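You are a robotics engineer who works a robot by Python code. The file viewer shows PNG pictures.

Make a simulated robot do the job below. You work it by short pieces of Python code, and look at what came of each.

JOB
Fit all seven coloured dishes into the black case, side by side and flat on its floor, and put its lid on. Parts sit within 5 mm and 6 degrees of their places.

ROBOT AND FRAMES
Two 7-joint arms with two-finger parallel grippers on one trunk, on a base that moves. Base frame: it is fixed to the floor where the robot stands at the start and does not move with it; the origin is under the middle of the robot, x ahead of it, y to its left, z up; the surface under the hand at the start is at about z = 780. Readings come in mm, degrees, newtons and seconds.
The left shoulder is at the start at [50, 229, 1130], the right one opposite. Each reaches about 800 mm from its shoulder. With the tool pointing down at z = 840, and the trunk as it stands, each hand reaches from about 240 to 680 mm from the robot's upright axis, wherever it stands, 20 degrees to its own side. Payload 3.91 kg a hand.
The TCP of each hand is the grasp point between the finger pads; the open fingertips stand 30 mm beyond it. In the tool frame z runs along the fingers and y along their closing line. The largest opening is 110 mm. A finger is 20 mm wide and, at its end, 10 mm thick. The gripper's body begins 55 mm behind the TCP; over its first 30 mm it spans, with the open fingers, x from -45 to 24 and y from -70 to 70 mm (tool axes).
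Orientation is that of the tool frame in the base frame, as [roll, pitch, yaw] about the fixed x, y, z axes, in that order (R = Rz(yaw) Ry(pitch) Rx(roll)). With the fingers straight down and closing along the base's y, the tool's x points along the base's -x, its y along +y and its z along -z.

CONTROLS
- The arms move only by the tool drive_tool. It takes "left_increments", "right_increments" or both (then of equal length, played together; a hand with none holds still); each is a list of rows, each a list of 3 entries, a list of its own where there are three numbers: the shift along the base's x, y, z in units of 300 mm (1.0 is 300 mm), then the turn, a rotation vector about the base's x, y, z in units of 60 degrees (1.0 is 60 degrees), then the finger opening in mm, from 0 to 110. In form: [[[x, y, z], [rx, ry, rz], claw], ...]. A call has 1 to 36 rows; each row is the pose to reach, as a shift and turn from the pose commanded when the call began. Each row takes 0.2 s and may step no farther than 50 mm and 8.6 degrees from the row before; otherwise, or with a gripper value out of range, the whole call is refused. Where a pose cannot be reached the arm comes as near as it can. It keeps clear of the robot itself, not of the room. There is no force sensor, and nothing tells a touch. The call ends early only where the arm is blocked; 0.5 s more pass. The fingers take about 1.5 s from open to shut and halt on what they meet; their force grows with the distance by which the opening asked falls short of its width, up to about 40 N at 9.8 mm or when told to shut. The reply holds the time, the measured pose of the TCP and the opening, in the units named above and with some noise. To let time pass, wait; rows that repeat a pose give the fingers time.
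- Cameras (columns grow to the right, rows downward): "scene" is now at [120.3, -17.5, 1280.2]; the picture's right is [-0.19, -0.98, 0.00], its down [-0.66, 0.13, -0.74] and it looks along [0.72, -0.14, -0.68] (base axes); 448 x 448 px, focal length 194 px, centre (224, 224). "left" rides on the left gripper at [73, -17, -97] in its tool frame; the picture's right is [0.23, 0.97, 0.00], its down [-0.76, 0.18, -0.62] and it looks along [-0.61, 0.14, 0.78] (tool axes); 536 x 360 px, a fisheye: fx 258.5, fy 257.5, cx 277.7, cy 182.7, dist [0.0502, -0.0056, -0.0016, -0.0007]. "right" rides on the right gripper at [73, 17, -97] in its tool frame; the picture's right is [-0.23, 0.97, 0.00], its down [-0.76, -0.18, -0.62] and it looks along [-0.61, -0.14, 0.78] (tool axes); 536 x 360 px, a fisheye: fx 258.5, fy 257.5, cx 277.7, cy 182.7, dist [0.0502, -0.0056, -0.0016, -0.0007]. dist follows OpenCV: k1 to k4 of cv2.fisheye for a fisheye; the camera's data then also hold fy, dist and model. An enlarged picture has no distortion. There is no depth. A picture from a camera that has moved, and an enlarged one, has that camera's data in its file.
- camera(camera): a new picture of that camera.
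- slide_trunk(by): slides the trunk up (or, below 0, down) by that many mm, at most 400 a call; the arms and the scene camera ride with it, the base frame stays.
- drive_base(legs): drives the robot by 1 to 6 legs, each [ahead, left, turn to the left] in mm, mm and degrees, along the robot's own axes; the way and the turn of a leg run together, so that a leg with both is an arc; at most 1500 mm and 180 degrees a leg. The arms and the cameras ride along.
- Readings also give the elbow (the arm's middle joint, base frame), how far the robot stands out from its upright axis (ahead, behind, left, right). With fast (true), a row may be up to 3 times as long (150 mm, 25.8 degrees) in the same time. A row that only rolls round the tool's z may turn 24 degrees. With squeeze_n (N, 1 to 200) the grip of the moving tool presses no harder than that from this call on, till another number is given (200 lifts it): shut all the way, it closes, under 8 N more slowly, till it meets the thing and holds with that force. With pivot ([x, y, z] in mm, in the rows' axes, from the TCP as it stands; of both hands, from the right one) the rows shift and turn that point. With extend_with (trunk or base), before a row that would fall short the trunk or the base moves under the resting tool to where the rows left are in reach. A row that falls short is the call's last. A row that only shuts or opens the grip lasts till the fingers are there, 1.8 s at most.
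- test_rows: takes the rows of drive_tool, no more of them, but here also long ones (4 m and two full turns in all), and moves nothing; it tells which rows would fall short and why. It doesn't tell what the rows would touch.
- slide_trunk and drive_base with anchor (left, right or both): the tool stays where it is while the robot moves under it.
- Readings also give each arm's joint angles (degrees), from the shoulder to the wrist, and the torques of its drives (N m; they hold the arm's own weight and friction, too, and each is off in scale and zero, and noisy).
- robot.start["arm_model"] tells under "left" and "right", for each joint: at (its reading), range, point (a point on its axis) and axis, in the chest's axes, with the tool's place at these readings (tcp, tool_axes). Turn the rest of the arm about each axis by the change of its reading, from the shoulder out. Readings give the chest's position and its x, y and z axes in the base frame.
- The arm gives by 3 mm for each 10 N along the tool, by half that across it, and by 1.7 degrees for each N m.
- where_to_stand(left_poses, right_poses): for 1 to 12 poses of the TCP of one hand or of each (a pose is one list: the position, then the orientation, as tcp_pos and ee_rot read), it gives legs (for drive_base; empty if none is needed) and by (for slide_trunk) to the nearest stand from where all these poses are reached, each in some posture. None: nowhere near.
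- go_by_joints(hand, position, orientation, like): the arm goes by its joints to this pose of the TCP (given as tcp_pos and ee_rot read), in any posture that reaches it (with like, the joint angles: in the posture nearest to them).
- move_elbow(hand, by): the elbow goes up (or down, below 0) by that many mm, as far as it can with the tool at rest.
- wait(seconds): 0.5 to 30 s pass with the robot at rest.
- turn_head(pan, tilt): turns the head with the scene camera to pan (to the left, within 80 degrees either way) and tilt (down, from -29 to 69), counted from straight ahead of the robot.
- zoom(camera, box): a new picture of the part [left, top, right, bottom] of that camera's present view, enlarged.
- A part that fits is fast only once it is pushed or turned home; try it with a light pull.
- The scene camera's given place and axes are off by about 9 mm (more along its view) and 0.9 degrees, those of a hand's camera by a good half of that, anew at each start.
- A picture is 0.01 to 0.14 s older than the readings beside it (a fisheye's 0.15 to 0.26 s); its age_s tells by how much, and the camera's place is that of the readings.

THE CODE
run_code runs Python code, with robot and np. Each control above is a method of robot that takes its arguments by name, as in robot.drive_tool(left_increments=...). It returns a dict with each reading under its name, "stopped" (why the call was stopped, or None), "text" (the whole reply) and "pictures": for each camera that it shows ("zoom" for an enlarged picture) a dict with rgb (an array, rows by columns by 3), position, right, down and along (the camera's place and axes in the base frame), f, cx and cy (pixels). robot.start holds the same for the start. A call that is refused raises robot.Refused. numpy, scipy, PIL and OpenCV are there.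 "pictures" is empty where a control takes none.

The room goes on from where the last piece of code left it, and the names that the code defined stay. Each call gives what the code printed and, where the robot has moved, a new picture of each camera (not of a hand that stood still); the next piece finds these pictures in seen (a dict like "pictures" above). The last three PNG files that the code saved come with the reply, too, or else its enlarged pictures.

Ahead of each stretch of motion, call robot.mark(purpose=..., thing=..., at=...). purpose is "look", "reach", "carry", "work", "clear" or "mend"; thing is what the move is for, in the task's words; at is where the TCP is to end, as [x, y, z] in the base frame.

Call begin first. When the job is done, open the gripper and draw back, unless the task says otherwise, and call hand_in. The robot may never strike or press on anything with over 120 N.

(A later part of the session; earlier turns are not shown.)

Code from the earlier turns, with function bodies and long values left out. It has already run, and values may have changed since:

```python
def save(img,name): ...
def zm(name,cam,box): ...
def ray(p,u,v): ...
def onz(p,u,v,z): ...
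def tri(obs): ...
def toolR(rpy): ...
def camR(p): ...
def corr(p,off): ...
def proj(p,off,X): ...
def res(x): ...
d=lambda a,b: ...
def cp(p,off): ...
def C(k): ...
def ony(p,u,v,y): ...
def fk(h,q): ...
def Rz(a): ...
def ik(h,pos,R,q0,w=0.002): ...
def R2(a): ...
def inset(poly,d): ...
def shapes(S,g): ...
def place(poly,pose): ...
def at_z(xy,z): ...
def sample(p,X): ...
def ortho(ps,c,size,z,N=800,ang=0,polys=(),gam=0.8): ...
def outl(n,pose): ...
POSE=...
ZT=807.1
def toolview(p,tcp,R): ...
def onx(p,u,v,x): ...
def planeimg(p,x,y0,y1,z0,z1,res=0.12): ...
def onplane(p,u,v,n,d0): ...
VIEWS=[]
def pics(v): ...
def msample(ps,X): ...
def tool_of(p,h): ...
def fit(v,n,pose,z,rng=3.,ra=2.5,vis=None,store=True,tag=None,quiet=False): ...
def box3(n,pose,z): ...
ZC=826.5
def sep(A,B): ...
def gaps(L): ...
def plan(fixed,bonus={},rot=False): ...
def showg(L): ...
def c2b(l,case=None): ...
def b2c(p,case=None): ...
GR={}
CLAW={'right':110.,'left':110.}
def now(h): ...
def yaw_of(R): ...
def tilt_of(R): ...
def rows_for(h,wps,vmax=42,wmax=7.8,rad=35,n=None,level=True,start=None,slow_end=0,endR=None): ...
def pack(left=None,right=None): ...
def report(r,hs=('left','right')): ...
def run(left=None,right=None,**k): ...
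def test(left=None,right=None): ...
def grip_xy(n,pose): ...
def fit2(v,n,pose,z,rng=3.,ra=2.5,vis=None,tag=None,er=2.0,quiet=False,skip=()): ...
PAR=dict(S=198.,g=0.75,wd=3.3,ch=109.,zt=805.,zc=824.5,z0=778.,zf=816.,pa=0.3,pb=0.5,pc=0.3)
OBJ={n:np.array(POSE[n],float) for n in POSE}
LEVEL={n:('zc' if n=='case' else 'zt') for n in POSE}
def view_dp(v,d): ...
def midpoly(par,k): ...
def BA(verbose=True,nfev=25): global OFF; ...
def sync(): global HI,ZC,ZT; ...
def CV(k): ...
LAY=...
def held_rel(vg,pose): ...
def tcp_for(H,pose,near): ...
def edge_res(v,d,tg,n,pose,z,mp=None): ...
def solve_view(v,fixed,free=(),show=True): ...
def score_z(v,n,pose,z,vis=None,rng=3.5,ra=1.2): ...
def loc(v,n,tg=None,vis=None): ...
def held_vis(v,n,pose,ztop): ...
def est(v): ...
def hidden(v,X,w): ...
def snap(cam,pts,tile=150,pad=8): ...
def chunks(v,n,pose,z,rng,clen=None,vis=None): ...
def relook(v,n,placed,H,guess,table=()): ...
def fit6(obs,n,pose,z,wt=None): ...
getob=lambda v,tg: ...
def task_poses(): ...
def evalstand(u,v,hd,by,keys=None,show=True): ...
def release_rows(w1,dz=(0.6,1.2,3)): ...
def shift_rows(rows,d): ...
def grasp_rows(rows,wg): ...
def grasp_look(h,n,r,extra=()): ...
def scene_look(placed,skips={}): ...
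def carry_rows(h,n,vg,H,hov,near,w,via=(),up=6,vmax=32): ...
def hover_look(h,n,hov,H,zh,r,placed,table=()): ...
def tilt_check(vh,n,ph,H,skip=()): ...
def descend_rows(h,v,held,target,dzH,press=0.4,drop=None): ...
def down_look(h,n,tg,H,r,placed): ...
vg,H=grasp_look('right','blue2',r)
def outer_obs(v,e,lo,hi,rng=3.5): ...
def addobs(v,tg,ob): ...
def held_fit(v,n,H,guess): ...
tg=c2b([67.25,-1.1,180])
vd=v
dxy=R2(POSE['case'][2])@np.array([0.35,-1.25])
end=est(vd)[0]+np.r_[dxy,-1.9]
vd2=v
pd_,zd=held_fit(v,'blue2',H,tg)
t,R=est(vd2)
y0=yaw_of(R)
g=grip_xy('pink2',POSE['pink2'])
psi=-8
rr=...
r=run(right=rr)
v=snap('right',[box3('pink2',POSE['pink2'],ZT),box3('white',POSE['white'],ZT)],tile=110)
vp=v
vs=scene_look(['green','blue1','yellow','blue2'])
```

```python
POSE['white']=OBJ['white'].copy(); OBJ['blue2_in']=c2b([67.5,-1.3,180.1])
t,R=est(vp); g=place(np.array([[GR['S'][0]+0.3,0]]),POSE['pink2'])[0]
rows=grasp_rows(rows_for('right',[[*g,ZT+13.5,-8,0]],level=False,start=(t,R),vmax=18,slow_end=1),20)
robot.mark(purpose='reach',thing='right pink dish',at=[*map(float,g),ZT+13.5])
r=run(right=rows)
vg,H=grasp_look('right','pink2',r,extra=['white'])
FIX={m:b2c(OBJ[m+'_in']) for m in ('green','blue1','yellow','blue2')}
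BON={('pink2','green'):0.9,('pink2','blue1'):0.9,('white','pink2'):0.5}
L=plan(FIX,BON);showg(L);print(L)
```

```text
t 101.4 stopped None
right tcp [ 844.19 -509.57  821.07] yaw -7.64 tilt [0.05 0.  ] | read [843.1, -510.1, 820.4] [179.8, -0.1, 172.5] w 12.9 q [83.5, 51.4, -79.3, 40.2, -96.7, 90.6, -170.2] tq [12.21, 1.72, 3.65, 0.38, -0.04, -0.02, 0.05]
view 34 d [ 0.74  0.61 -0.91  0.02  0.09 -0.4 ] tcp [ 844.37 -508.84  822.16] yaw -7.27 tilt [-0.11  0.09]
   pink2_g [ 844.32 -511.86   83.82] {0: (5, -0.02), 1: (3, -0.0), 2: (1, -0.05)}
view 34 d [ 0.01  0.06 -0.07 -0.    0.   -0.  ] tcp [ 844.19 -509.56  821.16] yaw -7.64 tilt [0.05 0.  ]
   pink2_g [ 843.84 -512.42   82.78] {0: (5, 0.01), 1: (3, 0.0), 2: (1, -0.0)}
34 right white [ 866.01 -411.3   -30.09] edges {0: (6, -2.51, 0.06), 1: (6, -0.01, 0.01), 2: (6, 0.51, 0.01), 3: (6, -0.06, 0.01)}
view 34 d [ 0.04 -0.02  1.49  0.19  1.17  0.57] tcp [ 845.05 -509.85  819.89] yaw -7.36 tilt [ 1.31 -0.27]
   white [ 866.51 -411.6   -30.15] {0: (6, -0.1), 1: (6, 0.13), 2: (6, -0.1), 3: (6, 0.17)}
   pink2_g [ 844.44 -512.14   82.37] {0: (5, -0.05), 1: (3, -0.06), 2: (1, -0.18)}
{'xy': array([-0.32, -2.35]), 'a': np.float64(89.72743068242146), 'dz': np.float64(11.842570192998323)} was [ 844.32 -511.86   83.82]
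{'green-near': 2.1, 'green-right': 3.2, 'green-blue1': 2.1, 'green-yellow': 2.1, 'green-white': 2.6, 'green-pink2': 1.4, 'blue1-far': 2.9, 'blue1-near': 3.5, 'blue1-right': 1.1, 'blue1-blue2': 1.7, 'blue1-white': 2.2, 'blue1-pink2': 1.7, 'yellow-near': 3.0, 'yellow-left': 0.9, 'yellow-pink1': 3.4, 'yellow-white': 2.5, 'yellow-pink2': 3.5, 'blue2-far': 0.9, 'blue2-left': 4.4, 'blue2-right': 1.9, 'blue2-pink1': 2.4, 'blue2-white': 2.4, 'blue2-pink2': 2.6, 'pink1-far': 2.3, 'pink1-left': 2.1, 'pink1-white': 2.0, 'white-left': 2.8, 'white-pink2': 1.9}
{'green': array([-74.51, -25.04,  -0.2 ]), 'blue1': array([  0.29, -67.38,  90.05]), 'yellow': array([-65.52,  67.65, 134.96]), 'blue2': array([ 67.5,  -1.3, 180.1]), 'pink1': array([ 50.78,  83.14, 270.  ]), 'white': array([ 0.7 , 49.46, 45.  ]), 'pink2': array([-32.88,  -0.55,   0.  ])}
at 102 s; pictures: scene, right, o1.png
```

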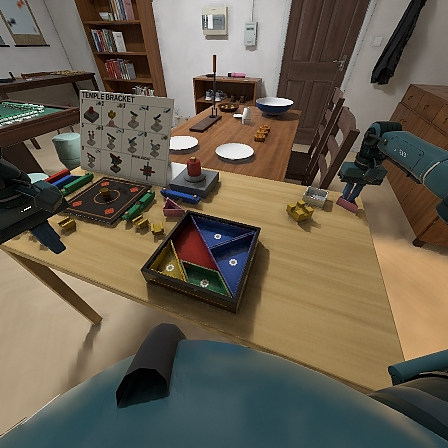

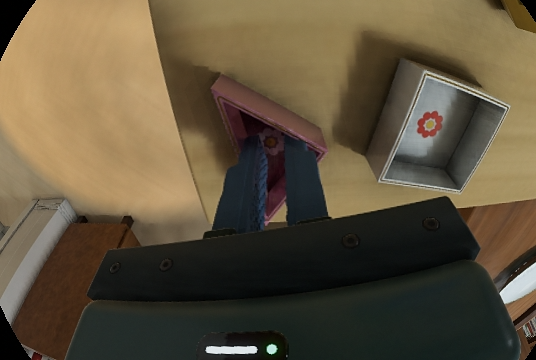

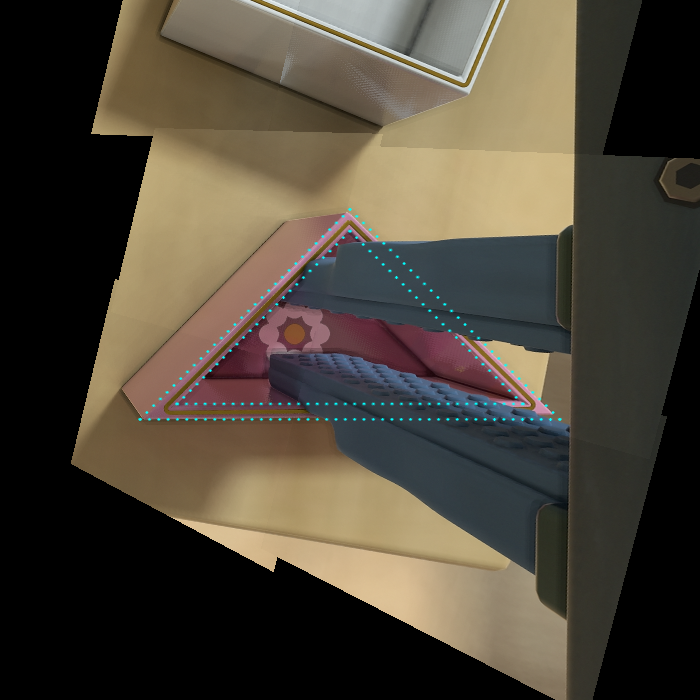

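```python
vg['obs']=[o for o in vg['obs'] if o[0]!='white'];vg['d']=np.zeros(6);solve_view(vg,[],['pink2_g'],show=False);H=held_rel(vg,OBJ['pink2_g']);print(H)
def carry_low(h,vg,H,hov,near,w,zend,via=(),vmax=40):
    xy,y=tcp_for(H,c2b(hov),near); t,R=est(vg); y0=yaw_of(R)
    zt=ZC+27+H['dz']+12; CLAW[h]=w
    wps=[[*t[:2],zt+3,y0,w]]+[[a,b,c,y0+(y-y0)*f,w] for a,b,c,f in via]+[[*xy,zt,y,w],[*xy,zend,y,w]]
    return rows_for(h,wps,level=False,start=(t,R),rad=[22]+[60]*len(via)+[12],vmax=vmax,wmax=7.8,slow_end=2),xy
hov=L['pink2']+[0.5,0.8,0]; zh=PAR['zf']+27+H['dz']+4.5
rows,xy=carry_low('right',vg,H,hov,-107,20.,zh)
robot.mark(purpose='carry',thing='right pink dish',at=[*map(float,xy),832.5])
r=run(right=rows)
def look2(h,n,hov,H,r,placed):
    t,R=now(h)
    v=snap(h,[box3('case',POSE['case'],ZC),box3(n,c2b(hov),t[2]-H['dz'])],tile=120); v['w']=r[h+'_gripper_width']
    t,R=est(v); guess=np.r_[t[:2]+R2(yaw_of(R))@H['xy'],c2b(hov)[2]]
    hv=held_vis(v,n,guess,t[2]-H['dz']); v['hv']=hv; loc(v,'case',vis=hv)
    for m in placed: fit2(v,m,OBJ[m+'_in'],PAR['zf'],rng=1.2,ra=.4,er=0.9,vis=hv,tag=m+'_in')
    solve_view(v,['case']+[m+'_in' for m in placed])
    ph,zz=held_fit(v,n,H,guess)
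    ol=sum([outl(m,OBJ[m+'_in']) for m in placed],[])
    save(np.hstack([ortho(pics(v),POSE['case'],250,ZC,800,POSE['case'][2],outl('case',POSE['case'])),ortho(pics(v),POSE['case'],250,PAR['zf'],800,POSE['case'][2],ol)]),'o1.png')
    return v,ph
vh,ph=look2('right','pink2',hov,H,r,['green','blue1','yellow','blue2'])
x=tilt_check(vh,'pink2',ph,H);print(L['pink2'])
```

```text
{'xy': array([ 0.03, -2.88]), 'a': np.float64(90.42747629863723), 'dz': np.float64(13.111308743834002)}
t 105.6 stopped None
right tcp [568.18 -53.49 864.21] yaw -107.89 tilt [-0.14 -0.22] | read [568.1, -55.4, 863.0] [179.6, 0.1, 72.1] w 12.9 q [88.4, 21.6, -83.4, 107.4, -89.9, 96.4, 27.4] tq [11.51, 0.7, 6.47, 0.35, -0.08, -0.13, 0.04]
view 35 d [ 0.77 -0.64  0.61  0.08 -0.07  0.1 ] tcp [568.91 -53.78 863.33] yaw -108.00 tilt [-0.07 -0.27]
   case [596.79 -63.12 -17.52] {0: (5, 0.0), 1: (20, 0.02), 3: (19, 0.02)}
35 right green [518.41 -64.28 -17.72] edges {2: (5, 0.01, 0.02), 3: (6, -0.02, 0.0)}
35 right blue1 [ 578.39 -128.87   72.59] edges {2: (12, -0.0, 0.01)}
35 right yellow [554.77  21.31 117.39] edges {0: (10, -0.04, 0.05), 1: (10, 0.02, 0.04), 2: (5, -0.18, 0.04)}
35 right blue2 [660.97 -84.28 162.64] edges {0: (13, -0.02, 0.02), 1: (19, -0.01, 0.02), 2: (13, -0.01, 0.04)}
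view 35 d [ 0.57 -0.37  0.84  0.1  -0.05  0.23] tcp [568.57 -53.98 863.32] yaw -108.08 tilt [-0.11 -0.36]
   case [596.79 -63.12 -17.52] {0: (5, -0.25), 1: (20, 0.08), 3: (19, -0.0)}
   green_in [518.21 -64.58 -17.72] {2: (5, 0.13), 3: (6, 0.04)}
   blue1_in [ 576.79 -127.47   72.53] {2: (12, 0.28)}
   yellow_in [554.67  21.11 117.45] {0: (10, 0.01), 1: (10, -0.03), 2: (5, -0.21)}
   blue2_in [660.77 -84.68 162.58] {0: (13, 0.11), 1: (19, 0.03), 2: (13, 0.01)}
HELD pink2 case frame [-32.5    0.23  -0.08] rim z 850.24 (by grip 850.21) {0: (5, -0.02, 0.05), 1: (3, -0.0, 0.01), 2: (1, 0.01, 0.0)}
view 36 d [ 0. -0. -0.  0.  0.  0.] tcp [ 296.35 -113.8  1182.76] yaw 0.00 tilt [0. 0.]
   case [596.79 -63.12 -17.52] {0: (11, 0.06), 1: (9, -0.06), 2: (14, 0.06), 3: (12, -0.05)}
36 scene pink2 [565.07 -53.52 -17.31] edges {0: (3, 0.07, 0.18), 1: (5, 0.08, 0.12), 2: (3, 0.02, 0.06)}
pink2 case [-32.64   0.04   0.18] z 849.65 tilt about u,v [-0.34 -0.57] sd [0.05 0.07 0.11 0.1  0.22 0.35] corner z [849.97 849.21 849.79] cost 5.0
[-32.88  -0.55   0.  ]
at 108 s; pictures: scene, right, o1.png, o2.png
```

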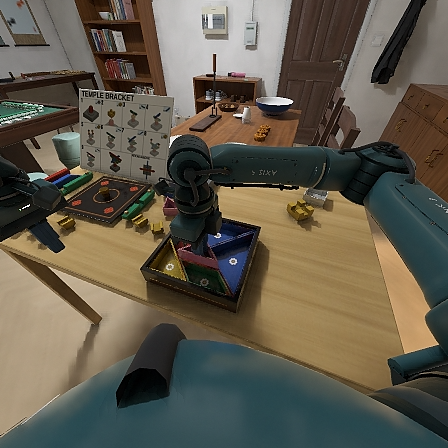

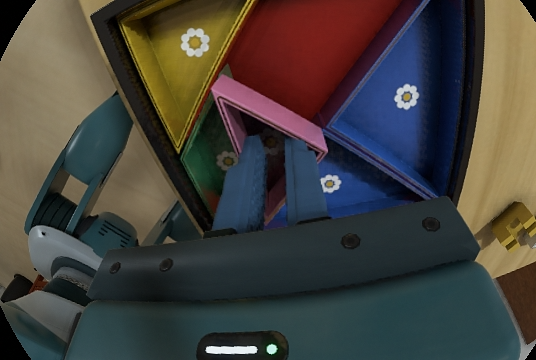

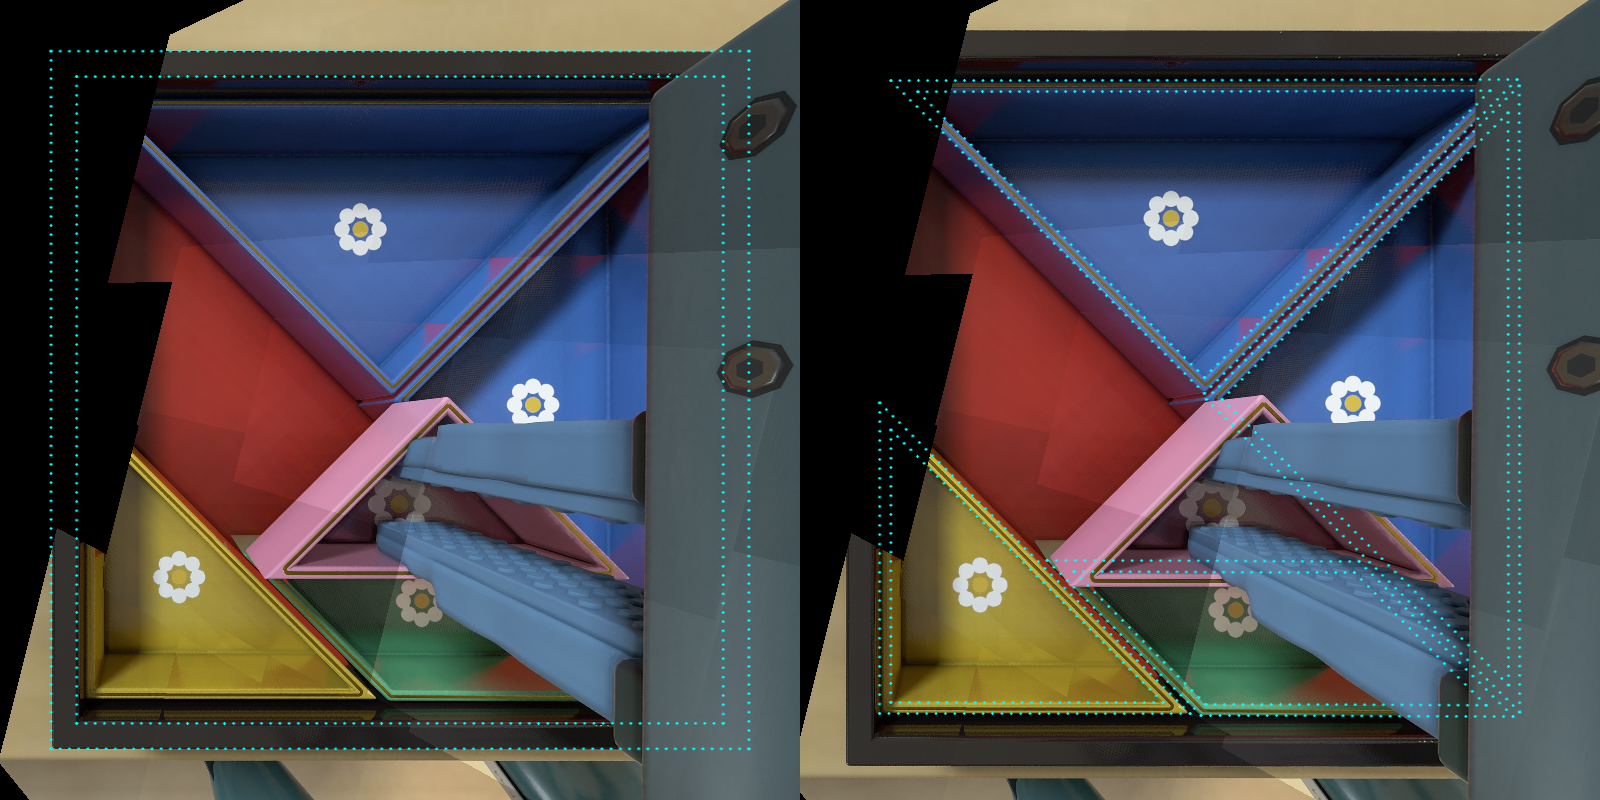

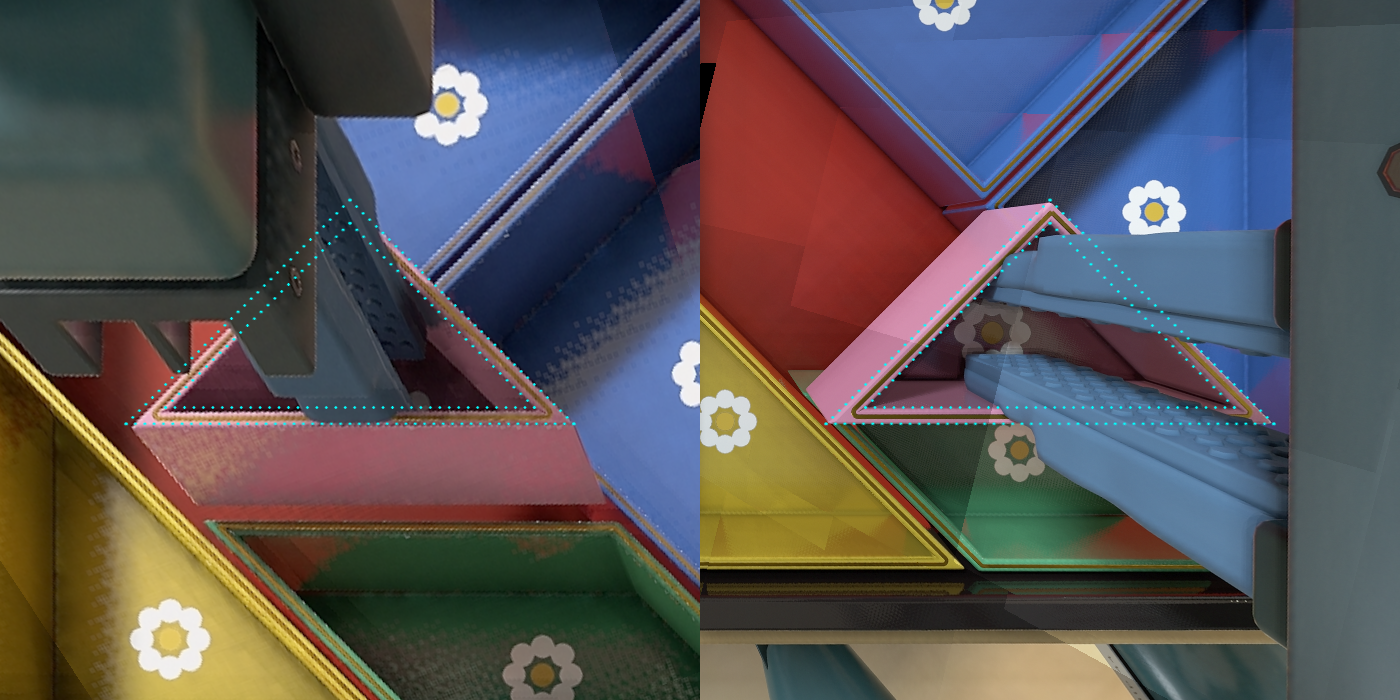

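```python
def sink_rows(h,D,d0,d1,da=0.):
    """d0: shift (case axes) before entering, d1: shift at the end"""
    ds=[0.3,1.5,5,11,18,D-7,D-3.5,D-1.2,D];fs=[0,0,0,0,.5,1,1,1,1]; out=[]
    if np.hypot(*d0)<0.2 and abs(da)<0.1: ds,fs=ds[1:],fs[1:]
    for d,f in zip(ds,fs):
        xy=R2(POSE['case'][2])@(np.array(d0)*(1-f)+np.array(d1)*f); out.append([[xy[0]/300,xy[1]/300,-d/300],[0,0,da/60],float(CLAW[h])])
    return out
rows=sink_rows('right',31.7,[0,0],[-0.35,-1.0])
end=est(vh)[0]+np.array(rows[-1][0])*300
robot.mark(purpose='carry',thing='right pink dish',at=[*map(float,end)])
r=run(right=rows)
vd,pd_=look2('right','pink2',L['pink2'],H,r,['green','blue1','yellow','blue2'])
OBJ['pink2_in']=pd_.copy();LEVEL['pink2_in']='zf'
vs=scene_look(['green','blue1','yellow','blue2','pink2']);vs['obs']=[]
```

```text
t 109.9 stopped None
right tcp [569.52 -55.04 832.29] yaw -107.80 tilt [-0.14 -0.25] | read [567.0, -55.4, 831.3] [179.7, 0.1, 72.2] w 13.0 q [85.5, 22.1, -85.9, 107.9, -93.5, 93.8, 27.1] tq [10.45, 0.49, 5.35, 0.36, -0.23, -0.22, -0.02]
view 37 d [-0.69  0.89  0.01  0.15 -0.04  0.07] tcp [568.57 -55.28 832.8 ] yaw -107.88 tilt [ 0.04 -0.28]
   case [596.79 -63.12 -17.52] {0: (12, -0.01), 1: (17, 0.01), 3: (22, 0.0)}
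37 right green [518.41 -64.58 -17.78] edges {1: (4, 0.06, 0.02), 2: (6, 0.01, 0.06), 3: (5, 0.0, 0.01)}
37 right blue1 [ 577.29 -127.37   72.59] edges {0: (1, 0.04, 0.0), 2: (7, 0.0, 0.0)}
37 right yellow [554.77  21.01 117.45] edges {0: (10, -0.0, 0.04), 1: (11, -0.01, 0.03), 2: (6, 0.04, 0.15)}
37 right blue2 [660.87 -84.58 162.64] edges {0: (7, 0.04, 0.01), 1: (20, -0.0, 0.12), 2: (15, -0.01, 0.03)}
view 37 d [-0.93  0.97  0.08  0.16 -0.    0.17] tcp [568.31 -55.25 832.79] yaw -107.94 tilt [ 0.01 -0.37]
   case [596.79 -63.12 -17.52] {0: (12, -0.05), 1: (17, 0.09), 3: (22, -0.02)}
   green_in [518.21 -64.58 -17.72] {1: (4, 0.12), 2: (6, 0.04), 3: (5, -0.0)}
   blue1_in [ 576.79 -127.47   72.53] {0: (1, 0.06), 2: (7, 0.2)}
   yellow_in [554.67  21.11 117.45] {0: (10, -0.03), 1: (11, 0.0), 2: (6, -0.05)}
   blue2_in [660.77 -84.68 162.58] {0: (7, 0.2), 1: (20, -0.0), 2: (15, 0.04)}
HELD pink2 case frame [-32.49  -1.02   0.06] rim z 819.59 (by grip 819.68) {0: (6, -0.0, 0.02), 1: (3, -0.01, 0.0), 2: (1, -0.03, 0.0)}
view 38 d [ 0. -0. -0.  0.  0.  0.] tcp [ 296.25 -113.9  1182.75] yaw 0.00 tilt [0. 0.]
   case [596.79 -63.12 -17.52] {0: (13, -0.03), 1: (9, -0.08), 2: (14, 0.13), 3: (13, -0.04)}
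38 scene green [518.21 -64.48 -17.72] edges {0: (3, 0.11, 0.05), 1: (5, -0.01, 0.02), 2: (3, -0.03, 0.02)}
    green [-74.54 -24.94  -0.2 ] known [-74.51 -25.04  -0.2 ]
38 scene blue1 [ 577.09 -127.47   72.53] edges {0: (8, -0.02, 0.05), 2: (8, -0.04, 0.03)}
    blue1 [  0.58 -67.29  90.05] known [  0.29 -67.38  90.05]
38 scene yellow [554.87  21.21 117.39] edges {1: (8, 0.01, 0.06), 2: (5, -0.03, 0.04)}
    yellow [-65.36  67.81 134.9 ] known [-65.52  67.65 134.96]
38 scene blue2 [660.97 -85.28 162.58] edges {0: (8, -0.01, 0.04), 1: (12, -0.07, 0.13), 2: (6, -0.77, 0.66)}
    blue2 [ 67.87  -1.81 180.1 ] known [ 67.5  -1.3 180.1]
38 scene pink2 [565.2  -54.72 -17.58] edges {0: (3, 0.12, 0.18), 1: (5, 0.02, 0.04), 2: (3, 0.02, 0.03)}
    pink2 [-32.65  -1.49  -0.06] known [-32.49  -1.02   0.06]
at 113 s; pictures: scene, right, o1.png, o2.png
```

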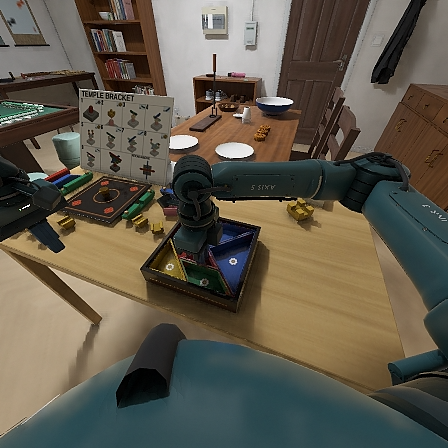

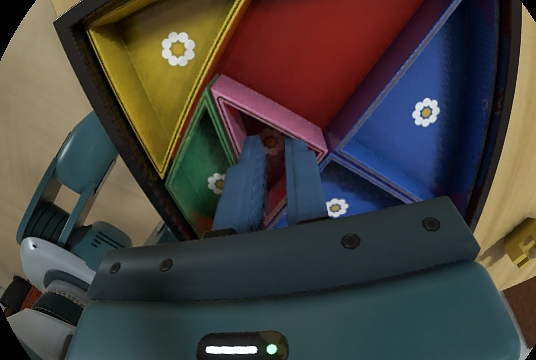

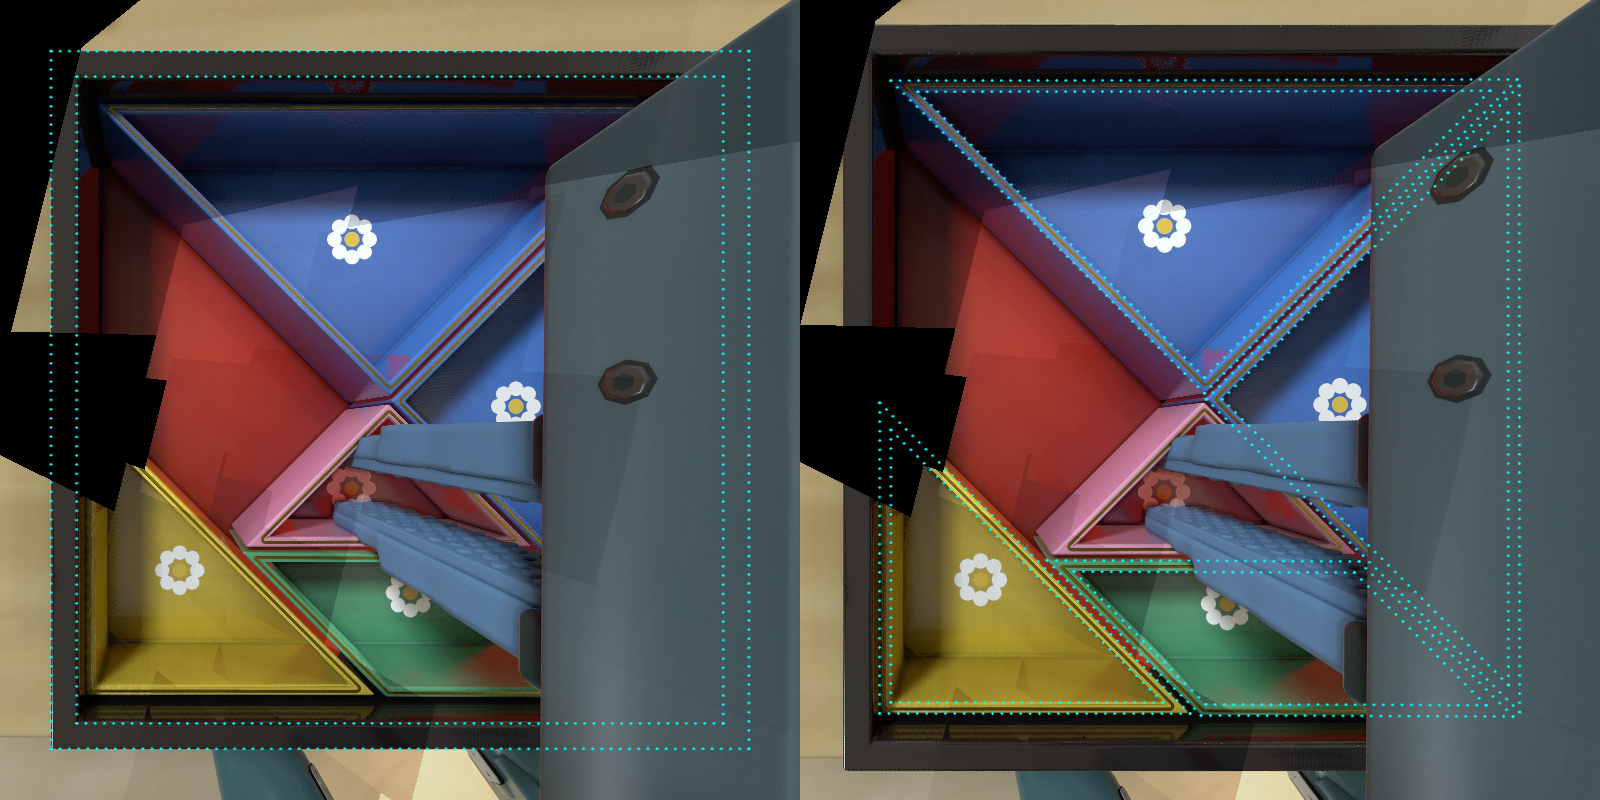

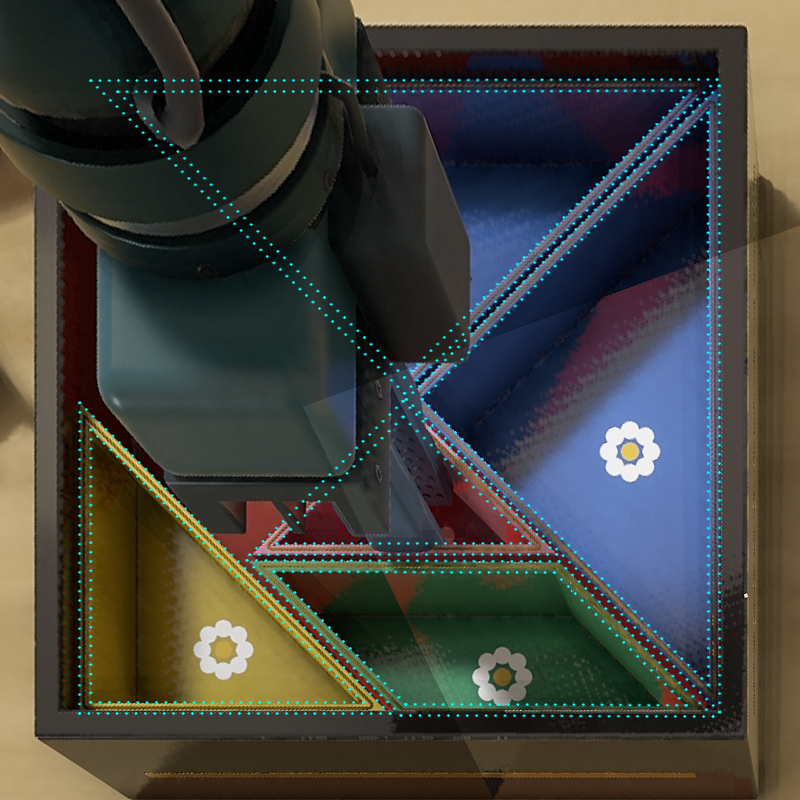

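```python
OBJ['pink2_in']=c2b([-32.55,-1.2,0.0])
t,R=est(vd);y0=yaw_of(R);g=POSE['white'][:2];psi=POSE['white'][2]-90
CLAW['right']=3.
rr=release_rows(3,(0.4,1.0,3))+shift_rows(rows_for('right',[[*t[:2],880,y0,3],[*g,880,psi,28],[*g,ZT+13.5,psi,28]],level=False,start=(t+[0,0,2],R),rad=[22,28],vmax=42,slow_end=2),[0,0,3])
rr=grasp_rows(rr,50.5);print(len(rr))
robot.mark(purpose='reach',thing='white dish',at=[*map(float,g),ZT+13.5])
r=run(right=rr)
vg,H=grasp_look('right','white',r)
vs=scene_look(['green','blue1','yellow','blue2','pink2'])
```

```text
22
t 122.8 stopped None
right tcp [ 866.58 -409.74  822.81] yaw -120.17 tilt [0.01 0.14] | read [865.8, -411.3, 821.7] [-180.0, 0.0, 59.8] w 43.8 q [85.1, 41.9, -81.9, 41.1, -96.1, 90.5, -47.2] tq [14.59, 1.15, 4.04, 0.68, -0.04, -0.1, 0.05]
view 39 d [ 1.2   0.62  1.43  0.11 -0.04  0.05] tcp [ 866.51 -411.57  822.09] yaw -120.23 tilt [0.09 0.06]
   white_g [ 866.51 -411.6   -30.15] {0: (6, 0.02), 1: (1, -0.09), 2: (5, 0.03), 3: (2, -0.05)}
view 39 d [ 0.01 -0.44  0.59  0.1  -0.02 -0.02] tcp [ 866.57 -409.77  822.08] yaw -120.17 tilt [0.11 0.09]
   white_g [ 866.59 -409.81  -29.98] {0: (6, 0.02), 1: (1, -0.1), 2: (5, 0.02), 3: (2, -0.04)}
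view 39 d [ 0.   -0.43  0.55  0.11 -0.03 -0.02] tcp [ 866.57 -409.75  822.11] yaw -120.17 tilt [0.12 0.09]
   white_g [ 866.6  -409.8   -29.97] {0: (6, 0.02), 1: (2, -0.06), 2: (5, 0.02), 3: (2, -0.05)}
{'xy': array([0.03, 0.05]), 'a': np.float64(90.19814171106282), 'dz': np.float64(14.06313637504661)} was [ 866.51 -411.6   -30.15]
view 40 d [-0. -0. -0.  0. -0.  0.] tcp [ 296.35 -113.8  1185.46] yaw 0.00 tilt [0. 0.]
   case [596.79 -63.12 -17.52] {0: (14, 0.03), 1: (13, -0.06), 2: (14, 0.04), 3: (14, -0.1)}
40 scene green [518.21 -64.48 -17.66] edges {0: (3, 0.01, 0.01), 1: (5, -0.03, 0.05), 2: (3, 0.02, 0.02)}
    green [-74.54 -24.94  -0.14] known [-74.51 -25.04  -0.2 ]
40 scene blue1 [ 576.99 -127.37   72.53] edges {0: (8, -0.01, 0.02), 2: (8, 0.0, 0.03)}
    blue1 [  0.46 -67.23  90.05] known [  0.29 -67.38  90.05]
40 scene yellow [554.97  21.31 117.39] edges {1: (8, -0.0, 0.06), 2: (5, -0.04, 0.05)}
    yellow [-65.3   67.93 134.9 ] known [-65.52  67.65 134.96]
40 scene blue2 [660.87 -84.68 162.58] edges {0: (8, 0.16, 0.02), 1: (12, 0.23, 0.09), 2: (8, 0.08, 0.03)}
    blue2 [ 67.6   -1.27 180.1 ] known [ 67.5  -1.3 180.1]
40 scene pink2 [565.29 -54.47 -17.46] edges {0: (3, 0.1, 0.01), 1: (5, -0.0, 0.02), 2: (3, 0.06, 0.01)}
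    pink2 [-32.65  -1.23   0.06] known [-32.55  -1.2    0.  ]
at 125 s; pictures: scene, right, o1.png, o2.png
```

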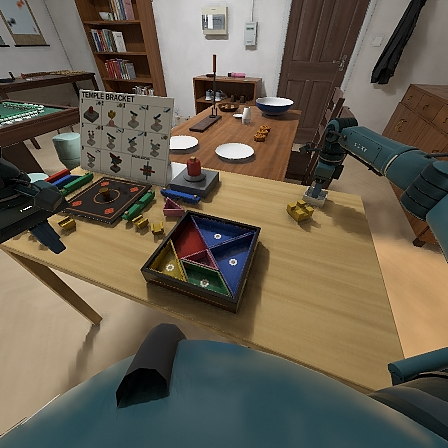

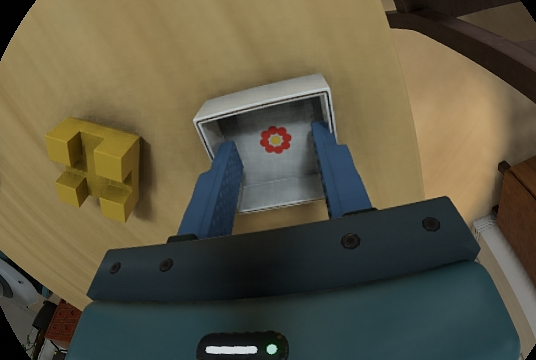

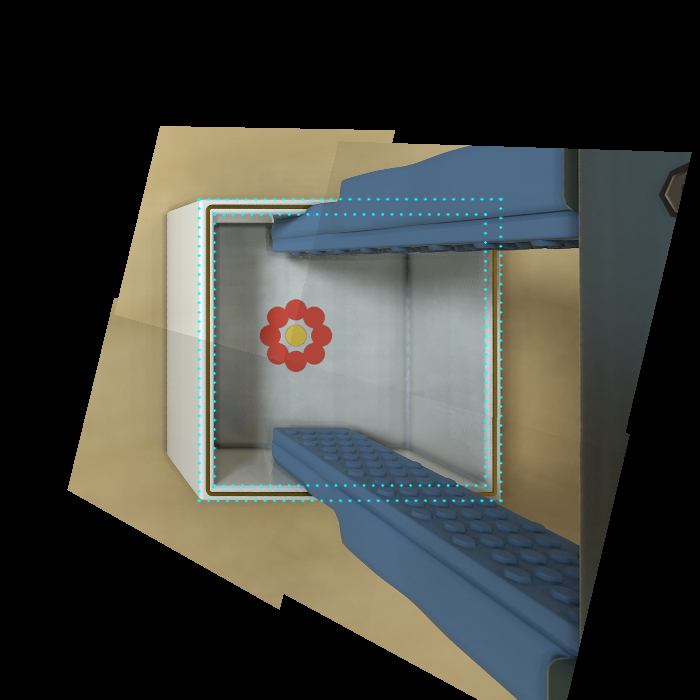

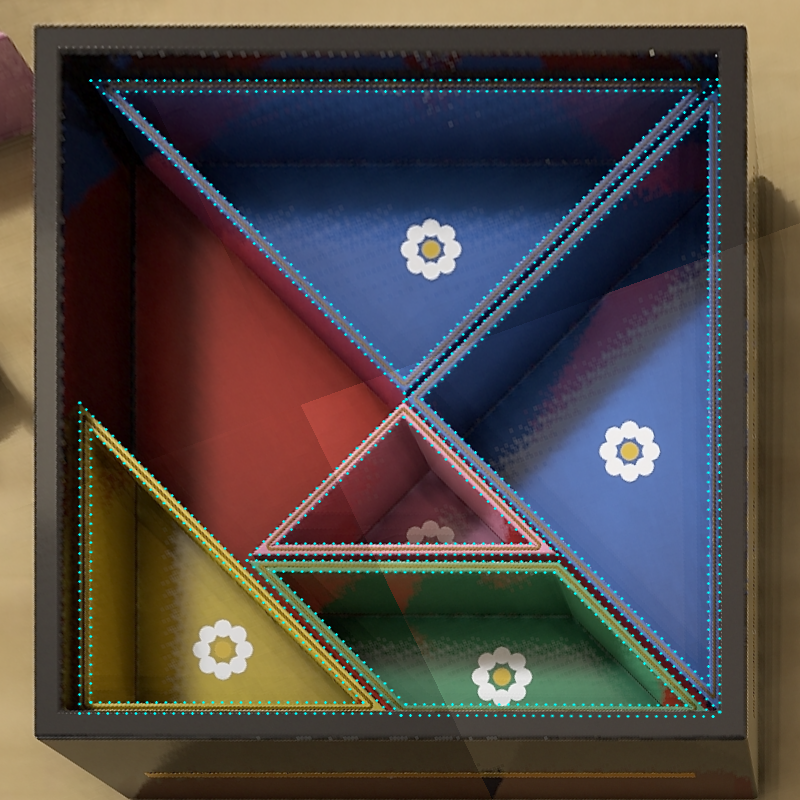

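```python
OBJ['pink2_in']=c2b([-32.62,-1.2,0.03]);OBJ['blue1_in']=c2b([0.42,-67.3,90.05]);OBJ['yellow_in']=c2b([-65.42,67.78,134.94])
LAY['white'][2]=-45.
hov=np.array([0.7,49.3,-45.]); zh=ZC+27+H['dz']+5
xy,y=tcp_for(H,c2b(hov),-152); t,R=est(vg); y0=yaw_of(R); CLAW['right']=51.
rows=rows_for('right',[[*t[:2],893,y0,51],[*xy,884,y,51],[*xy,zh,y,51]],level=False,start=(t,R),rad=[22,10],vmax=40,slow_end=2)
robot.mark(purpose='carry',thing='white dish',at=[*map(float,xy),833.])
r=run(right=rows)
vh,ph=look2('right','white',hov,H,r,['green','blue1','yellow','blue2','pink2'])
x=tilt_check(vh,'white',ph,H)
FIX={m:b2c(OBJ[m+'_in']) for m in ('green','blue1','yellow','blue2','pink2')}
L=plan(FIX,{('white','pink2'):0.5});showg(L);print(L)
showg({**FIX,'white':b2c(ph)})
```

```text
t 128.9 stopped None
right tcp [611.57 -17.14 873.34] yaw -152.94 tilt [-0.16 -0.01] | read [612.0, -17.9, 871.4] [179.9, 0.1, 27.1] w 44.3 q [88.5, 15.0, -82.5, 92.4, -91.1, 97.4, 64.0] tq [13.02, 0.04, 6.49, -0.16, -0.08, -0.11, 0.03]
view 41 d [ 0.75 -1.52  0.45 -0.03 -0.12  0.22] tcp [612.54 -17.68 872.04] yaw -153.19 tilt [-0.22  0.01]
   case [596.79 -63.12 -17.52] {0: (19, -0.05), 1: (2, 0.01), 2: (8, 0.01), 3: (19, -0.01)}
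green too few chunks
41 right green [518.21 -64.58 -17.72] edges {1: (1, 0.21, 0.0), 2: (1, 0.03, 0.0)}
41 right blue1 [ 577.24 -127.63   72.47] edges {1: (8, 0.0, 0.05), 2: (14, -0.0, 0.03)}
41 right yellow [555.41  22.9  117.42] edges {0: (3, -0.1, 0.13), 1: (1, -0.95, 0.0), 2: (8, -0.33, 0.32)}
41 right blue2 [660.77 -84.68 162.58] edges {0: (14, -0.01, 0.04), 1: (18, 0.04, 0.04), 2: (5, 0.05, 0.17)}
pink2 too few chunks
41 right pink2 [565.32 -54.45 -17.49] edges {1: (2, -0.4, 0.0)}
view 41 d [ 0.97 -1.25  0.63  0.06 -0.13  0.13] tcp [612.28 -17.96 872.07] yaw -153.12 tilt [-0.13 -0.06]
   case [596.79 -63.12 -17.52] {0: (19, -0.38), 1: (2, 0.23), 2: (8, -0.05), 3: (19, -0.05)}
   green_in [518.21 -64.58 -17.72] {1: (1, 0.26), 2: (1, -0.2)}
   blue1_in [ 576.94 -127.43   72.53] {1: (8, 0.13), 2: (14, 0.09)}
   yellow_in [554.81  21.2  117.42] {0: (3, 0.03), 1: (1, -1.96), 2: (8, 1.15)}
   blue2_in [660.77 -84.68 162.58] {0: (14, 0.05), 1: (18, 0.01), 2: (5, 0.01)}
   pink2_in [565.32 -54.45 -17.49] {1: (2, -0.45)}
HELD white case frame [  1.31  47.8  -45.5 ] rim z 858.05 (by grip 858.01) {0: (6, 0.02, 0.03), 1: (1, -0.16, 0.0), 2: (5, 0.07, 0.08), 3: (2, -0.06, 0.01)}
view 42 d [-0. -0. -0. -0. -0. -0.] tcp [ 296.46 -113.8  1186.06] yaw 0.00 tilt [0. 0.]
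   case [596.79 -63.12 -17.52] {0: (12, 0.01), 1: (10, -0.06), 2: (14, 0.06), 3: (14, -0.01)}
42 scene white [612.43 -17.43 -62.55] edges {0: (3, -0.04, 0.02), 1: (3, -0.01, 0.18), 2: (3, -0.08, 0.01), 3: (3, -0.4, 0.3)}
white case [  1.27  47.93 -45.46] z 858.14 tilt about u,v [-0.22 -0.12] sd [0.04 0.06 0.11 0.05 0.14 0.13] corner z [858.24 857.95 858.04 858.33] cost 19.9
{'green-near': 2.1, 'green-right': 3.2, 'green-blue1': 2.2, 'green-yellow': 2.1, 'green-pink2': 1.6, 'green-white': 2.7, 'blue1-far': 2.7, 'blue1-near': 3.6, 'blue1-right': 1.2, 'blue1-blue2': 1.6, 'blue1-pink2': 1.1, 'blue1-white': 2.1, 'yellow-near': 3.1, 'yellow-left': 0.8, 'yellow-pink2': 4.1, 'yellow-pink1': 3.4, 'yellow-white': 2.4, 'blue2-far': 0.9, 'blue2-left': 4.4, 'blue2-right': 1.9, 'blue2-pink2': 2.0, 'blue2-pink1': 2.4, 'blue2-white': 2.4, 'pink2-white': 2.2, 'pink1-far': 2.3, 'pink1-left': 2.0, 'pink1-white': 2.0, 'white-left': 2.8}
{'green': array([-74.51, -25.04,  -0.2 ]), 'blue1': array([  0.42, -67.3 ,  90.05]), 'yellow': array([-65.42,  67.78, 134.94]), 'blue2': array([ 67.5,  -1.3, 180.1]), 'pink2': array([-32.62,  -1.2 ,   0.03]), 'pink1': array([ 50.79,  83.14, 270.  ]), 'white': array([  0.72,  49.47, -45.  ])}
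{'green-near': 2.1, 'green-right': 3.2, 'green-blue1': 2.2, 'green-yellow': 2.1, 'green-pink2': 1.6, 'green-white': 2.7, 'blue1-far': 2.7, 'blue1-near': 3.6, 'blue1-right': 1.2, 'blue1-blue2': 1.6, 'blue1-pink2': 1.1, 'blue1-white': 1.1, 'yellow-near': 3.1, 'yellow-left': 0.8, 'yellow-pink2': 4.1, 'yellow-white': 3.8, 'blue2-far': 0.9, 'blue2-left': 4.4, 'blue2-right': 1.9, 'blue2-pink2': 2.0, 'blue2-white': 0.5, 'pink2-white': 1.1, 'white-left': 4.5}
at 131 s; pictures: scene, right, o1.png, o2.png
```

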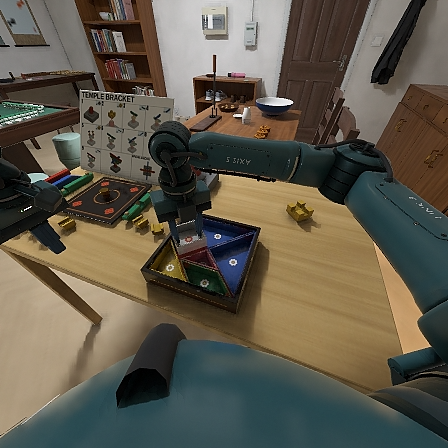

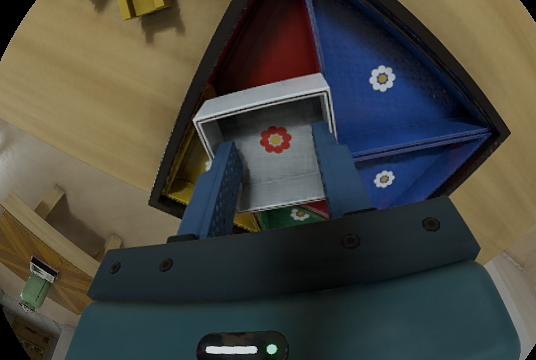

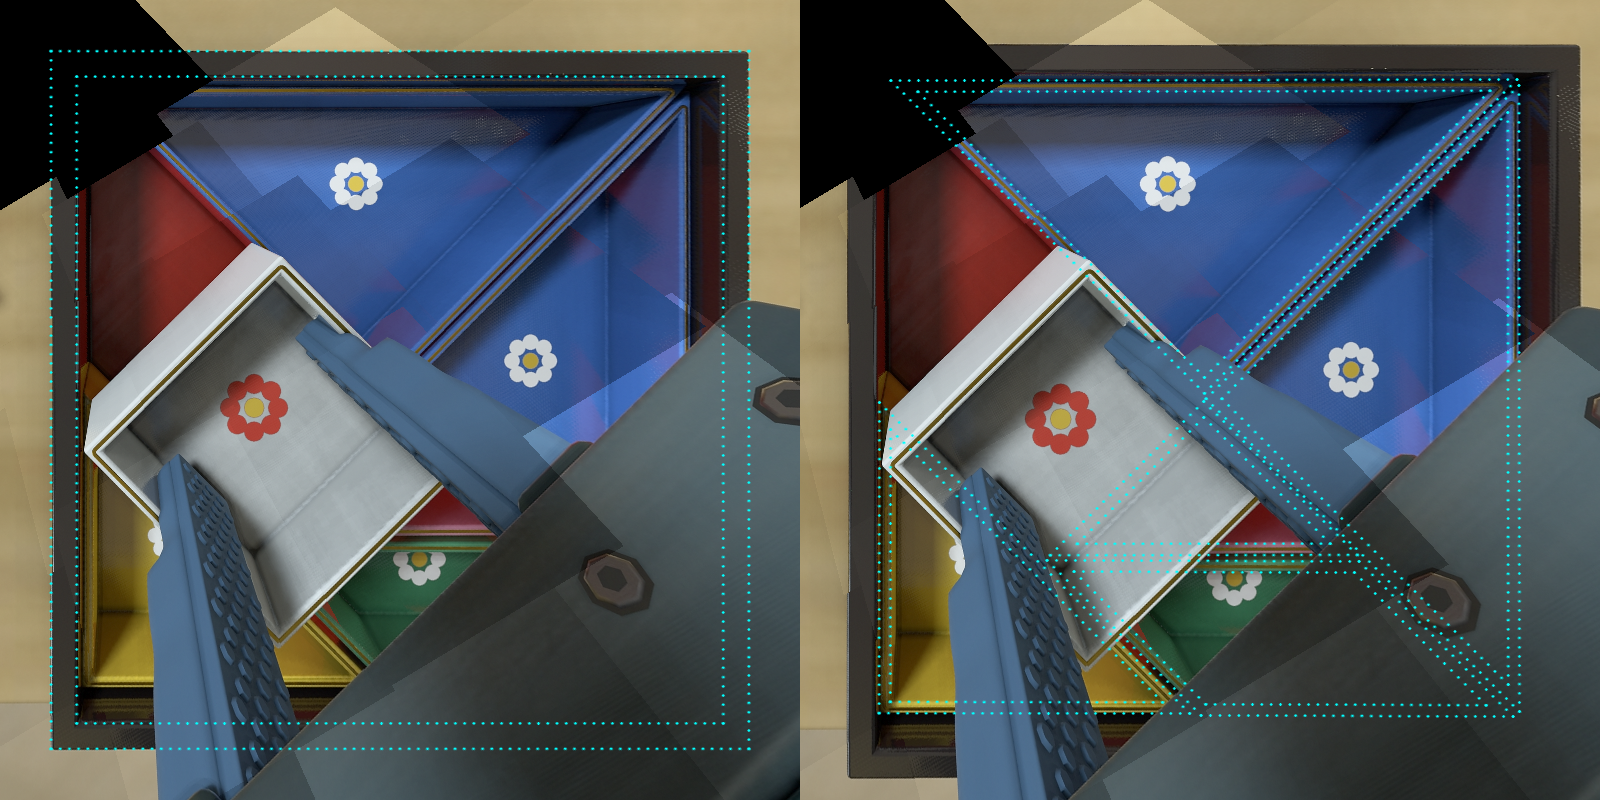

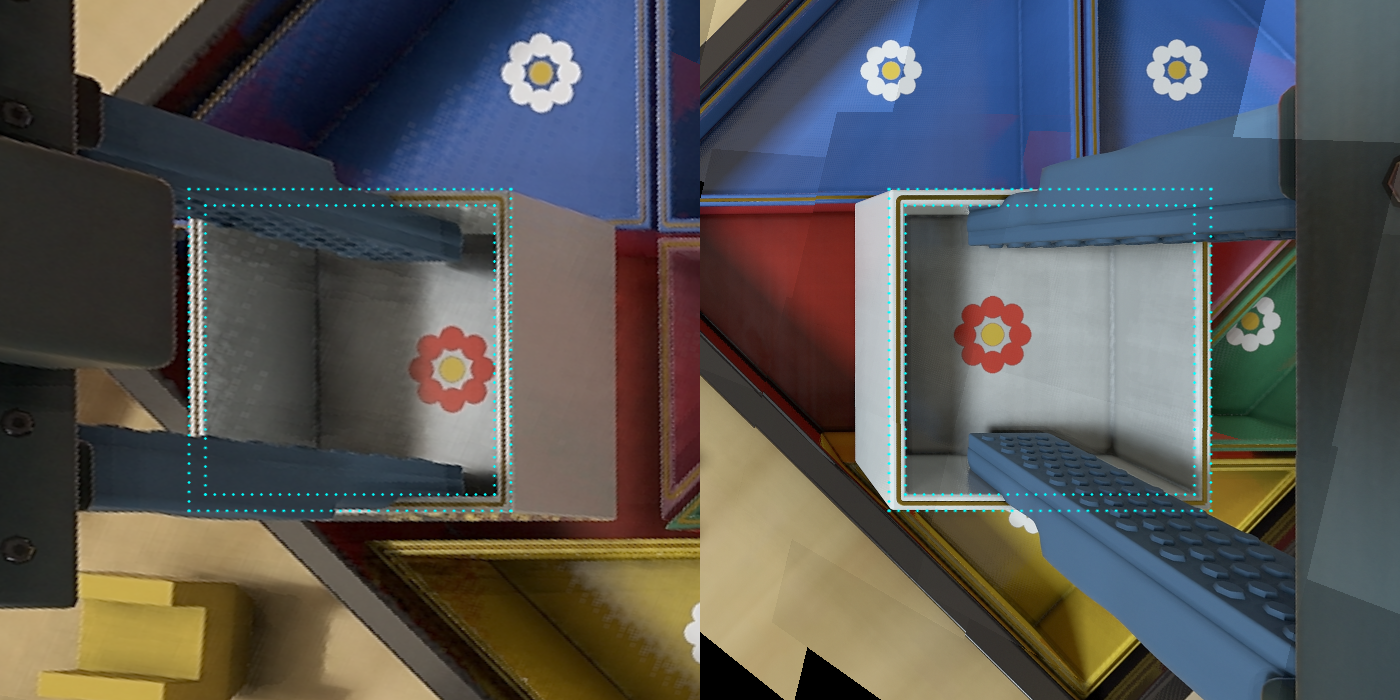

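```python
rows=sink_rows('right',39.6,[-0.65,1.65],[-0.95,1.3],0.45)
end=est(vh)[0]+np.array(rows[-1][0])*300
robot.mark(purpose='carry',thing='white dish',at=[*map(float,end)])
r=run(right=rows)
vd,pd_=look2('right','white',L['white'],H,r,['blue1','blue2'])
OBJ['white_in']=pd_.copy();LEVEL['white_in']='zf'
vs=scene_look(['green','blue1','yellow','blue2','pink2','white']);vs['obs']=[]
```

```text
t 133.6 stopped None
right tcp [611.8  -16.56 832.73] yaw -152.50 tilt [-0.02  0.18] | read [610.2, -17.8, 833.4] [-180.0, 0.1, 27.6] w 44.3 q [85.0, 15.2, -85.1, 92.8, -94.6, 93.9, 63.4] tq [10.61, -0.63, 4.69, 0.03, -0.22, -0.08, 0.06]
view 43 d [-0.16  0.4  -0.21 -0.06  0.05  0.3 ] tcp [611.51 -16.45 833.13] yaw -152.69 tilt [-0.25  0.16]
   case [596.79 -63.12 -17.52] {0: (19, 0.02), 2: (8, 0.01), 3: (21, 0.03)}
43 right blue1 [ 577.14 -126.43   72.35] edges {1: (6, -0.03, 0.09), 2: (12, -0.01, 0.01)}
43 right blue2 [661.17 -84.38 162.4 ] edges {0: (13, -0.04, 0.01), 1: (17, -0.07, 0.11), 2: (9, -0.09, 0.08)}
view 43 d [-0.18  0.97 -0.53 -0.14 -0.01  0.17] tcp [611.26 -16.49 833.74] yaw -152.64 tilt [-0.15  0.27]
   case [596.79 -63.12 -17.52] {0: (19, -0.02), 2: (8, 0.53), 3: (21, -0.08)}
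   blue1_in [ 576.94 -127.43   72.53] {1: (6, -0.34), 2: (12, 0.04)}
   blue2_in [660.77 -84.68 162.58] {0: (13, 0.04), 1: (17, 0.02), 2: (9, -0.03)}
HELD white case frame [  0.05  48.82 -44.81] rim z 819.81 (by grip 819.67) {0: (6, 0.04, 0.03), 1: (2, -0.15, 0.04), 2: (3, 0.07, 0.18), 3: (2, -0.13, 0.0)}
view 44 d [-0. -0. -0.  0.  0.  0.] tcp [ 296.05 -113.9  1186.15] yaw 0.00 tilt [0. 0.]
   case [596.79 -63.12 -17.52] {0: (13, 0.07), 1: (11, 0.01), 2: (14, 0.05), 3: (13, -0.03)}
44 scene green [518.21 -64.48 -17.6 ] edges {0: (3, -0.0, 0.05), 1: (5, 0.0, 0.05), 2: (3, 0.03, 0.02)}
    green [-74.54 -24.94  -0.08] known [-74.51 -25.04  -0.2 ]
44 scene blue1 [ 577.04 -127.43   72.47] edges {0: (8, 0.02, 0.02), 2: (8, 0.02, 0.05)}
    blue1 [  0.52 -67.27  89.99] known [  0.42 -67.3   90.05]
44 scene yellow [554.81  21.3  117.42] edges {1: (8, -0.02, 0.05), 2: (5, 0.01, 0.09)}
    yellow [-65.45  67.88 134.94] known [-65.42  67.78 134.94]
44 scene blue2 [660.87 -84.98 162.64] edges {0: (8, 0.05, 0.04), 1: (11, 0.09, 0.16), 2: (5, -0.28, 0.35)}
    blue2 [ 67.69  -1.56 180.16] known [ 67.5  -1.3 180.1]
44 scene pink2 [565.32 -54.45 -17.37] edges {0: (2, -0.01, 0.05), 1: (5, 0.04, 0.03), 2: (3, 0.05, 0.01)}
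    pink2 [-32.62  -1.2    0.15] known [-32.62  -1.2    0.03]
44 scene white [610.83 -16.69 -62.57] edges {0: (3, 0.15, 0.03), 1: (3, 0.04, 0.09), 2: (3, 0.94, 0.04), 3: (2, 0.09, 0.05)}
    white [ -0.59  48.51 -45.05] known [  0.05  48.82 -44.81]
at 136 s; pictures: scene, right, o1.png, o2.png
```

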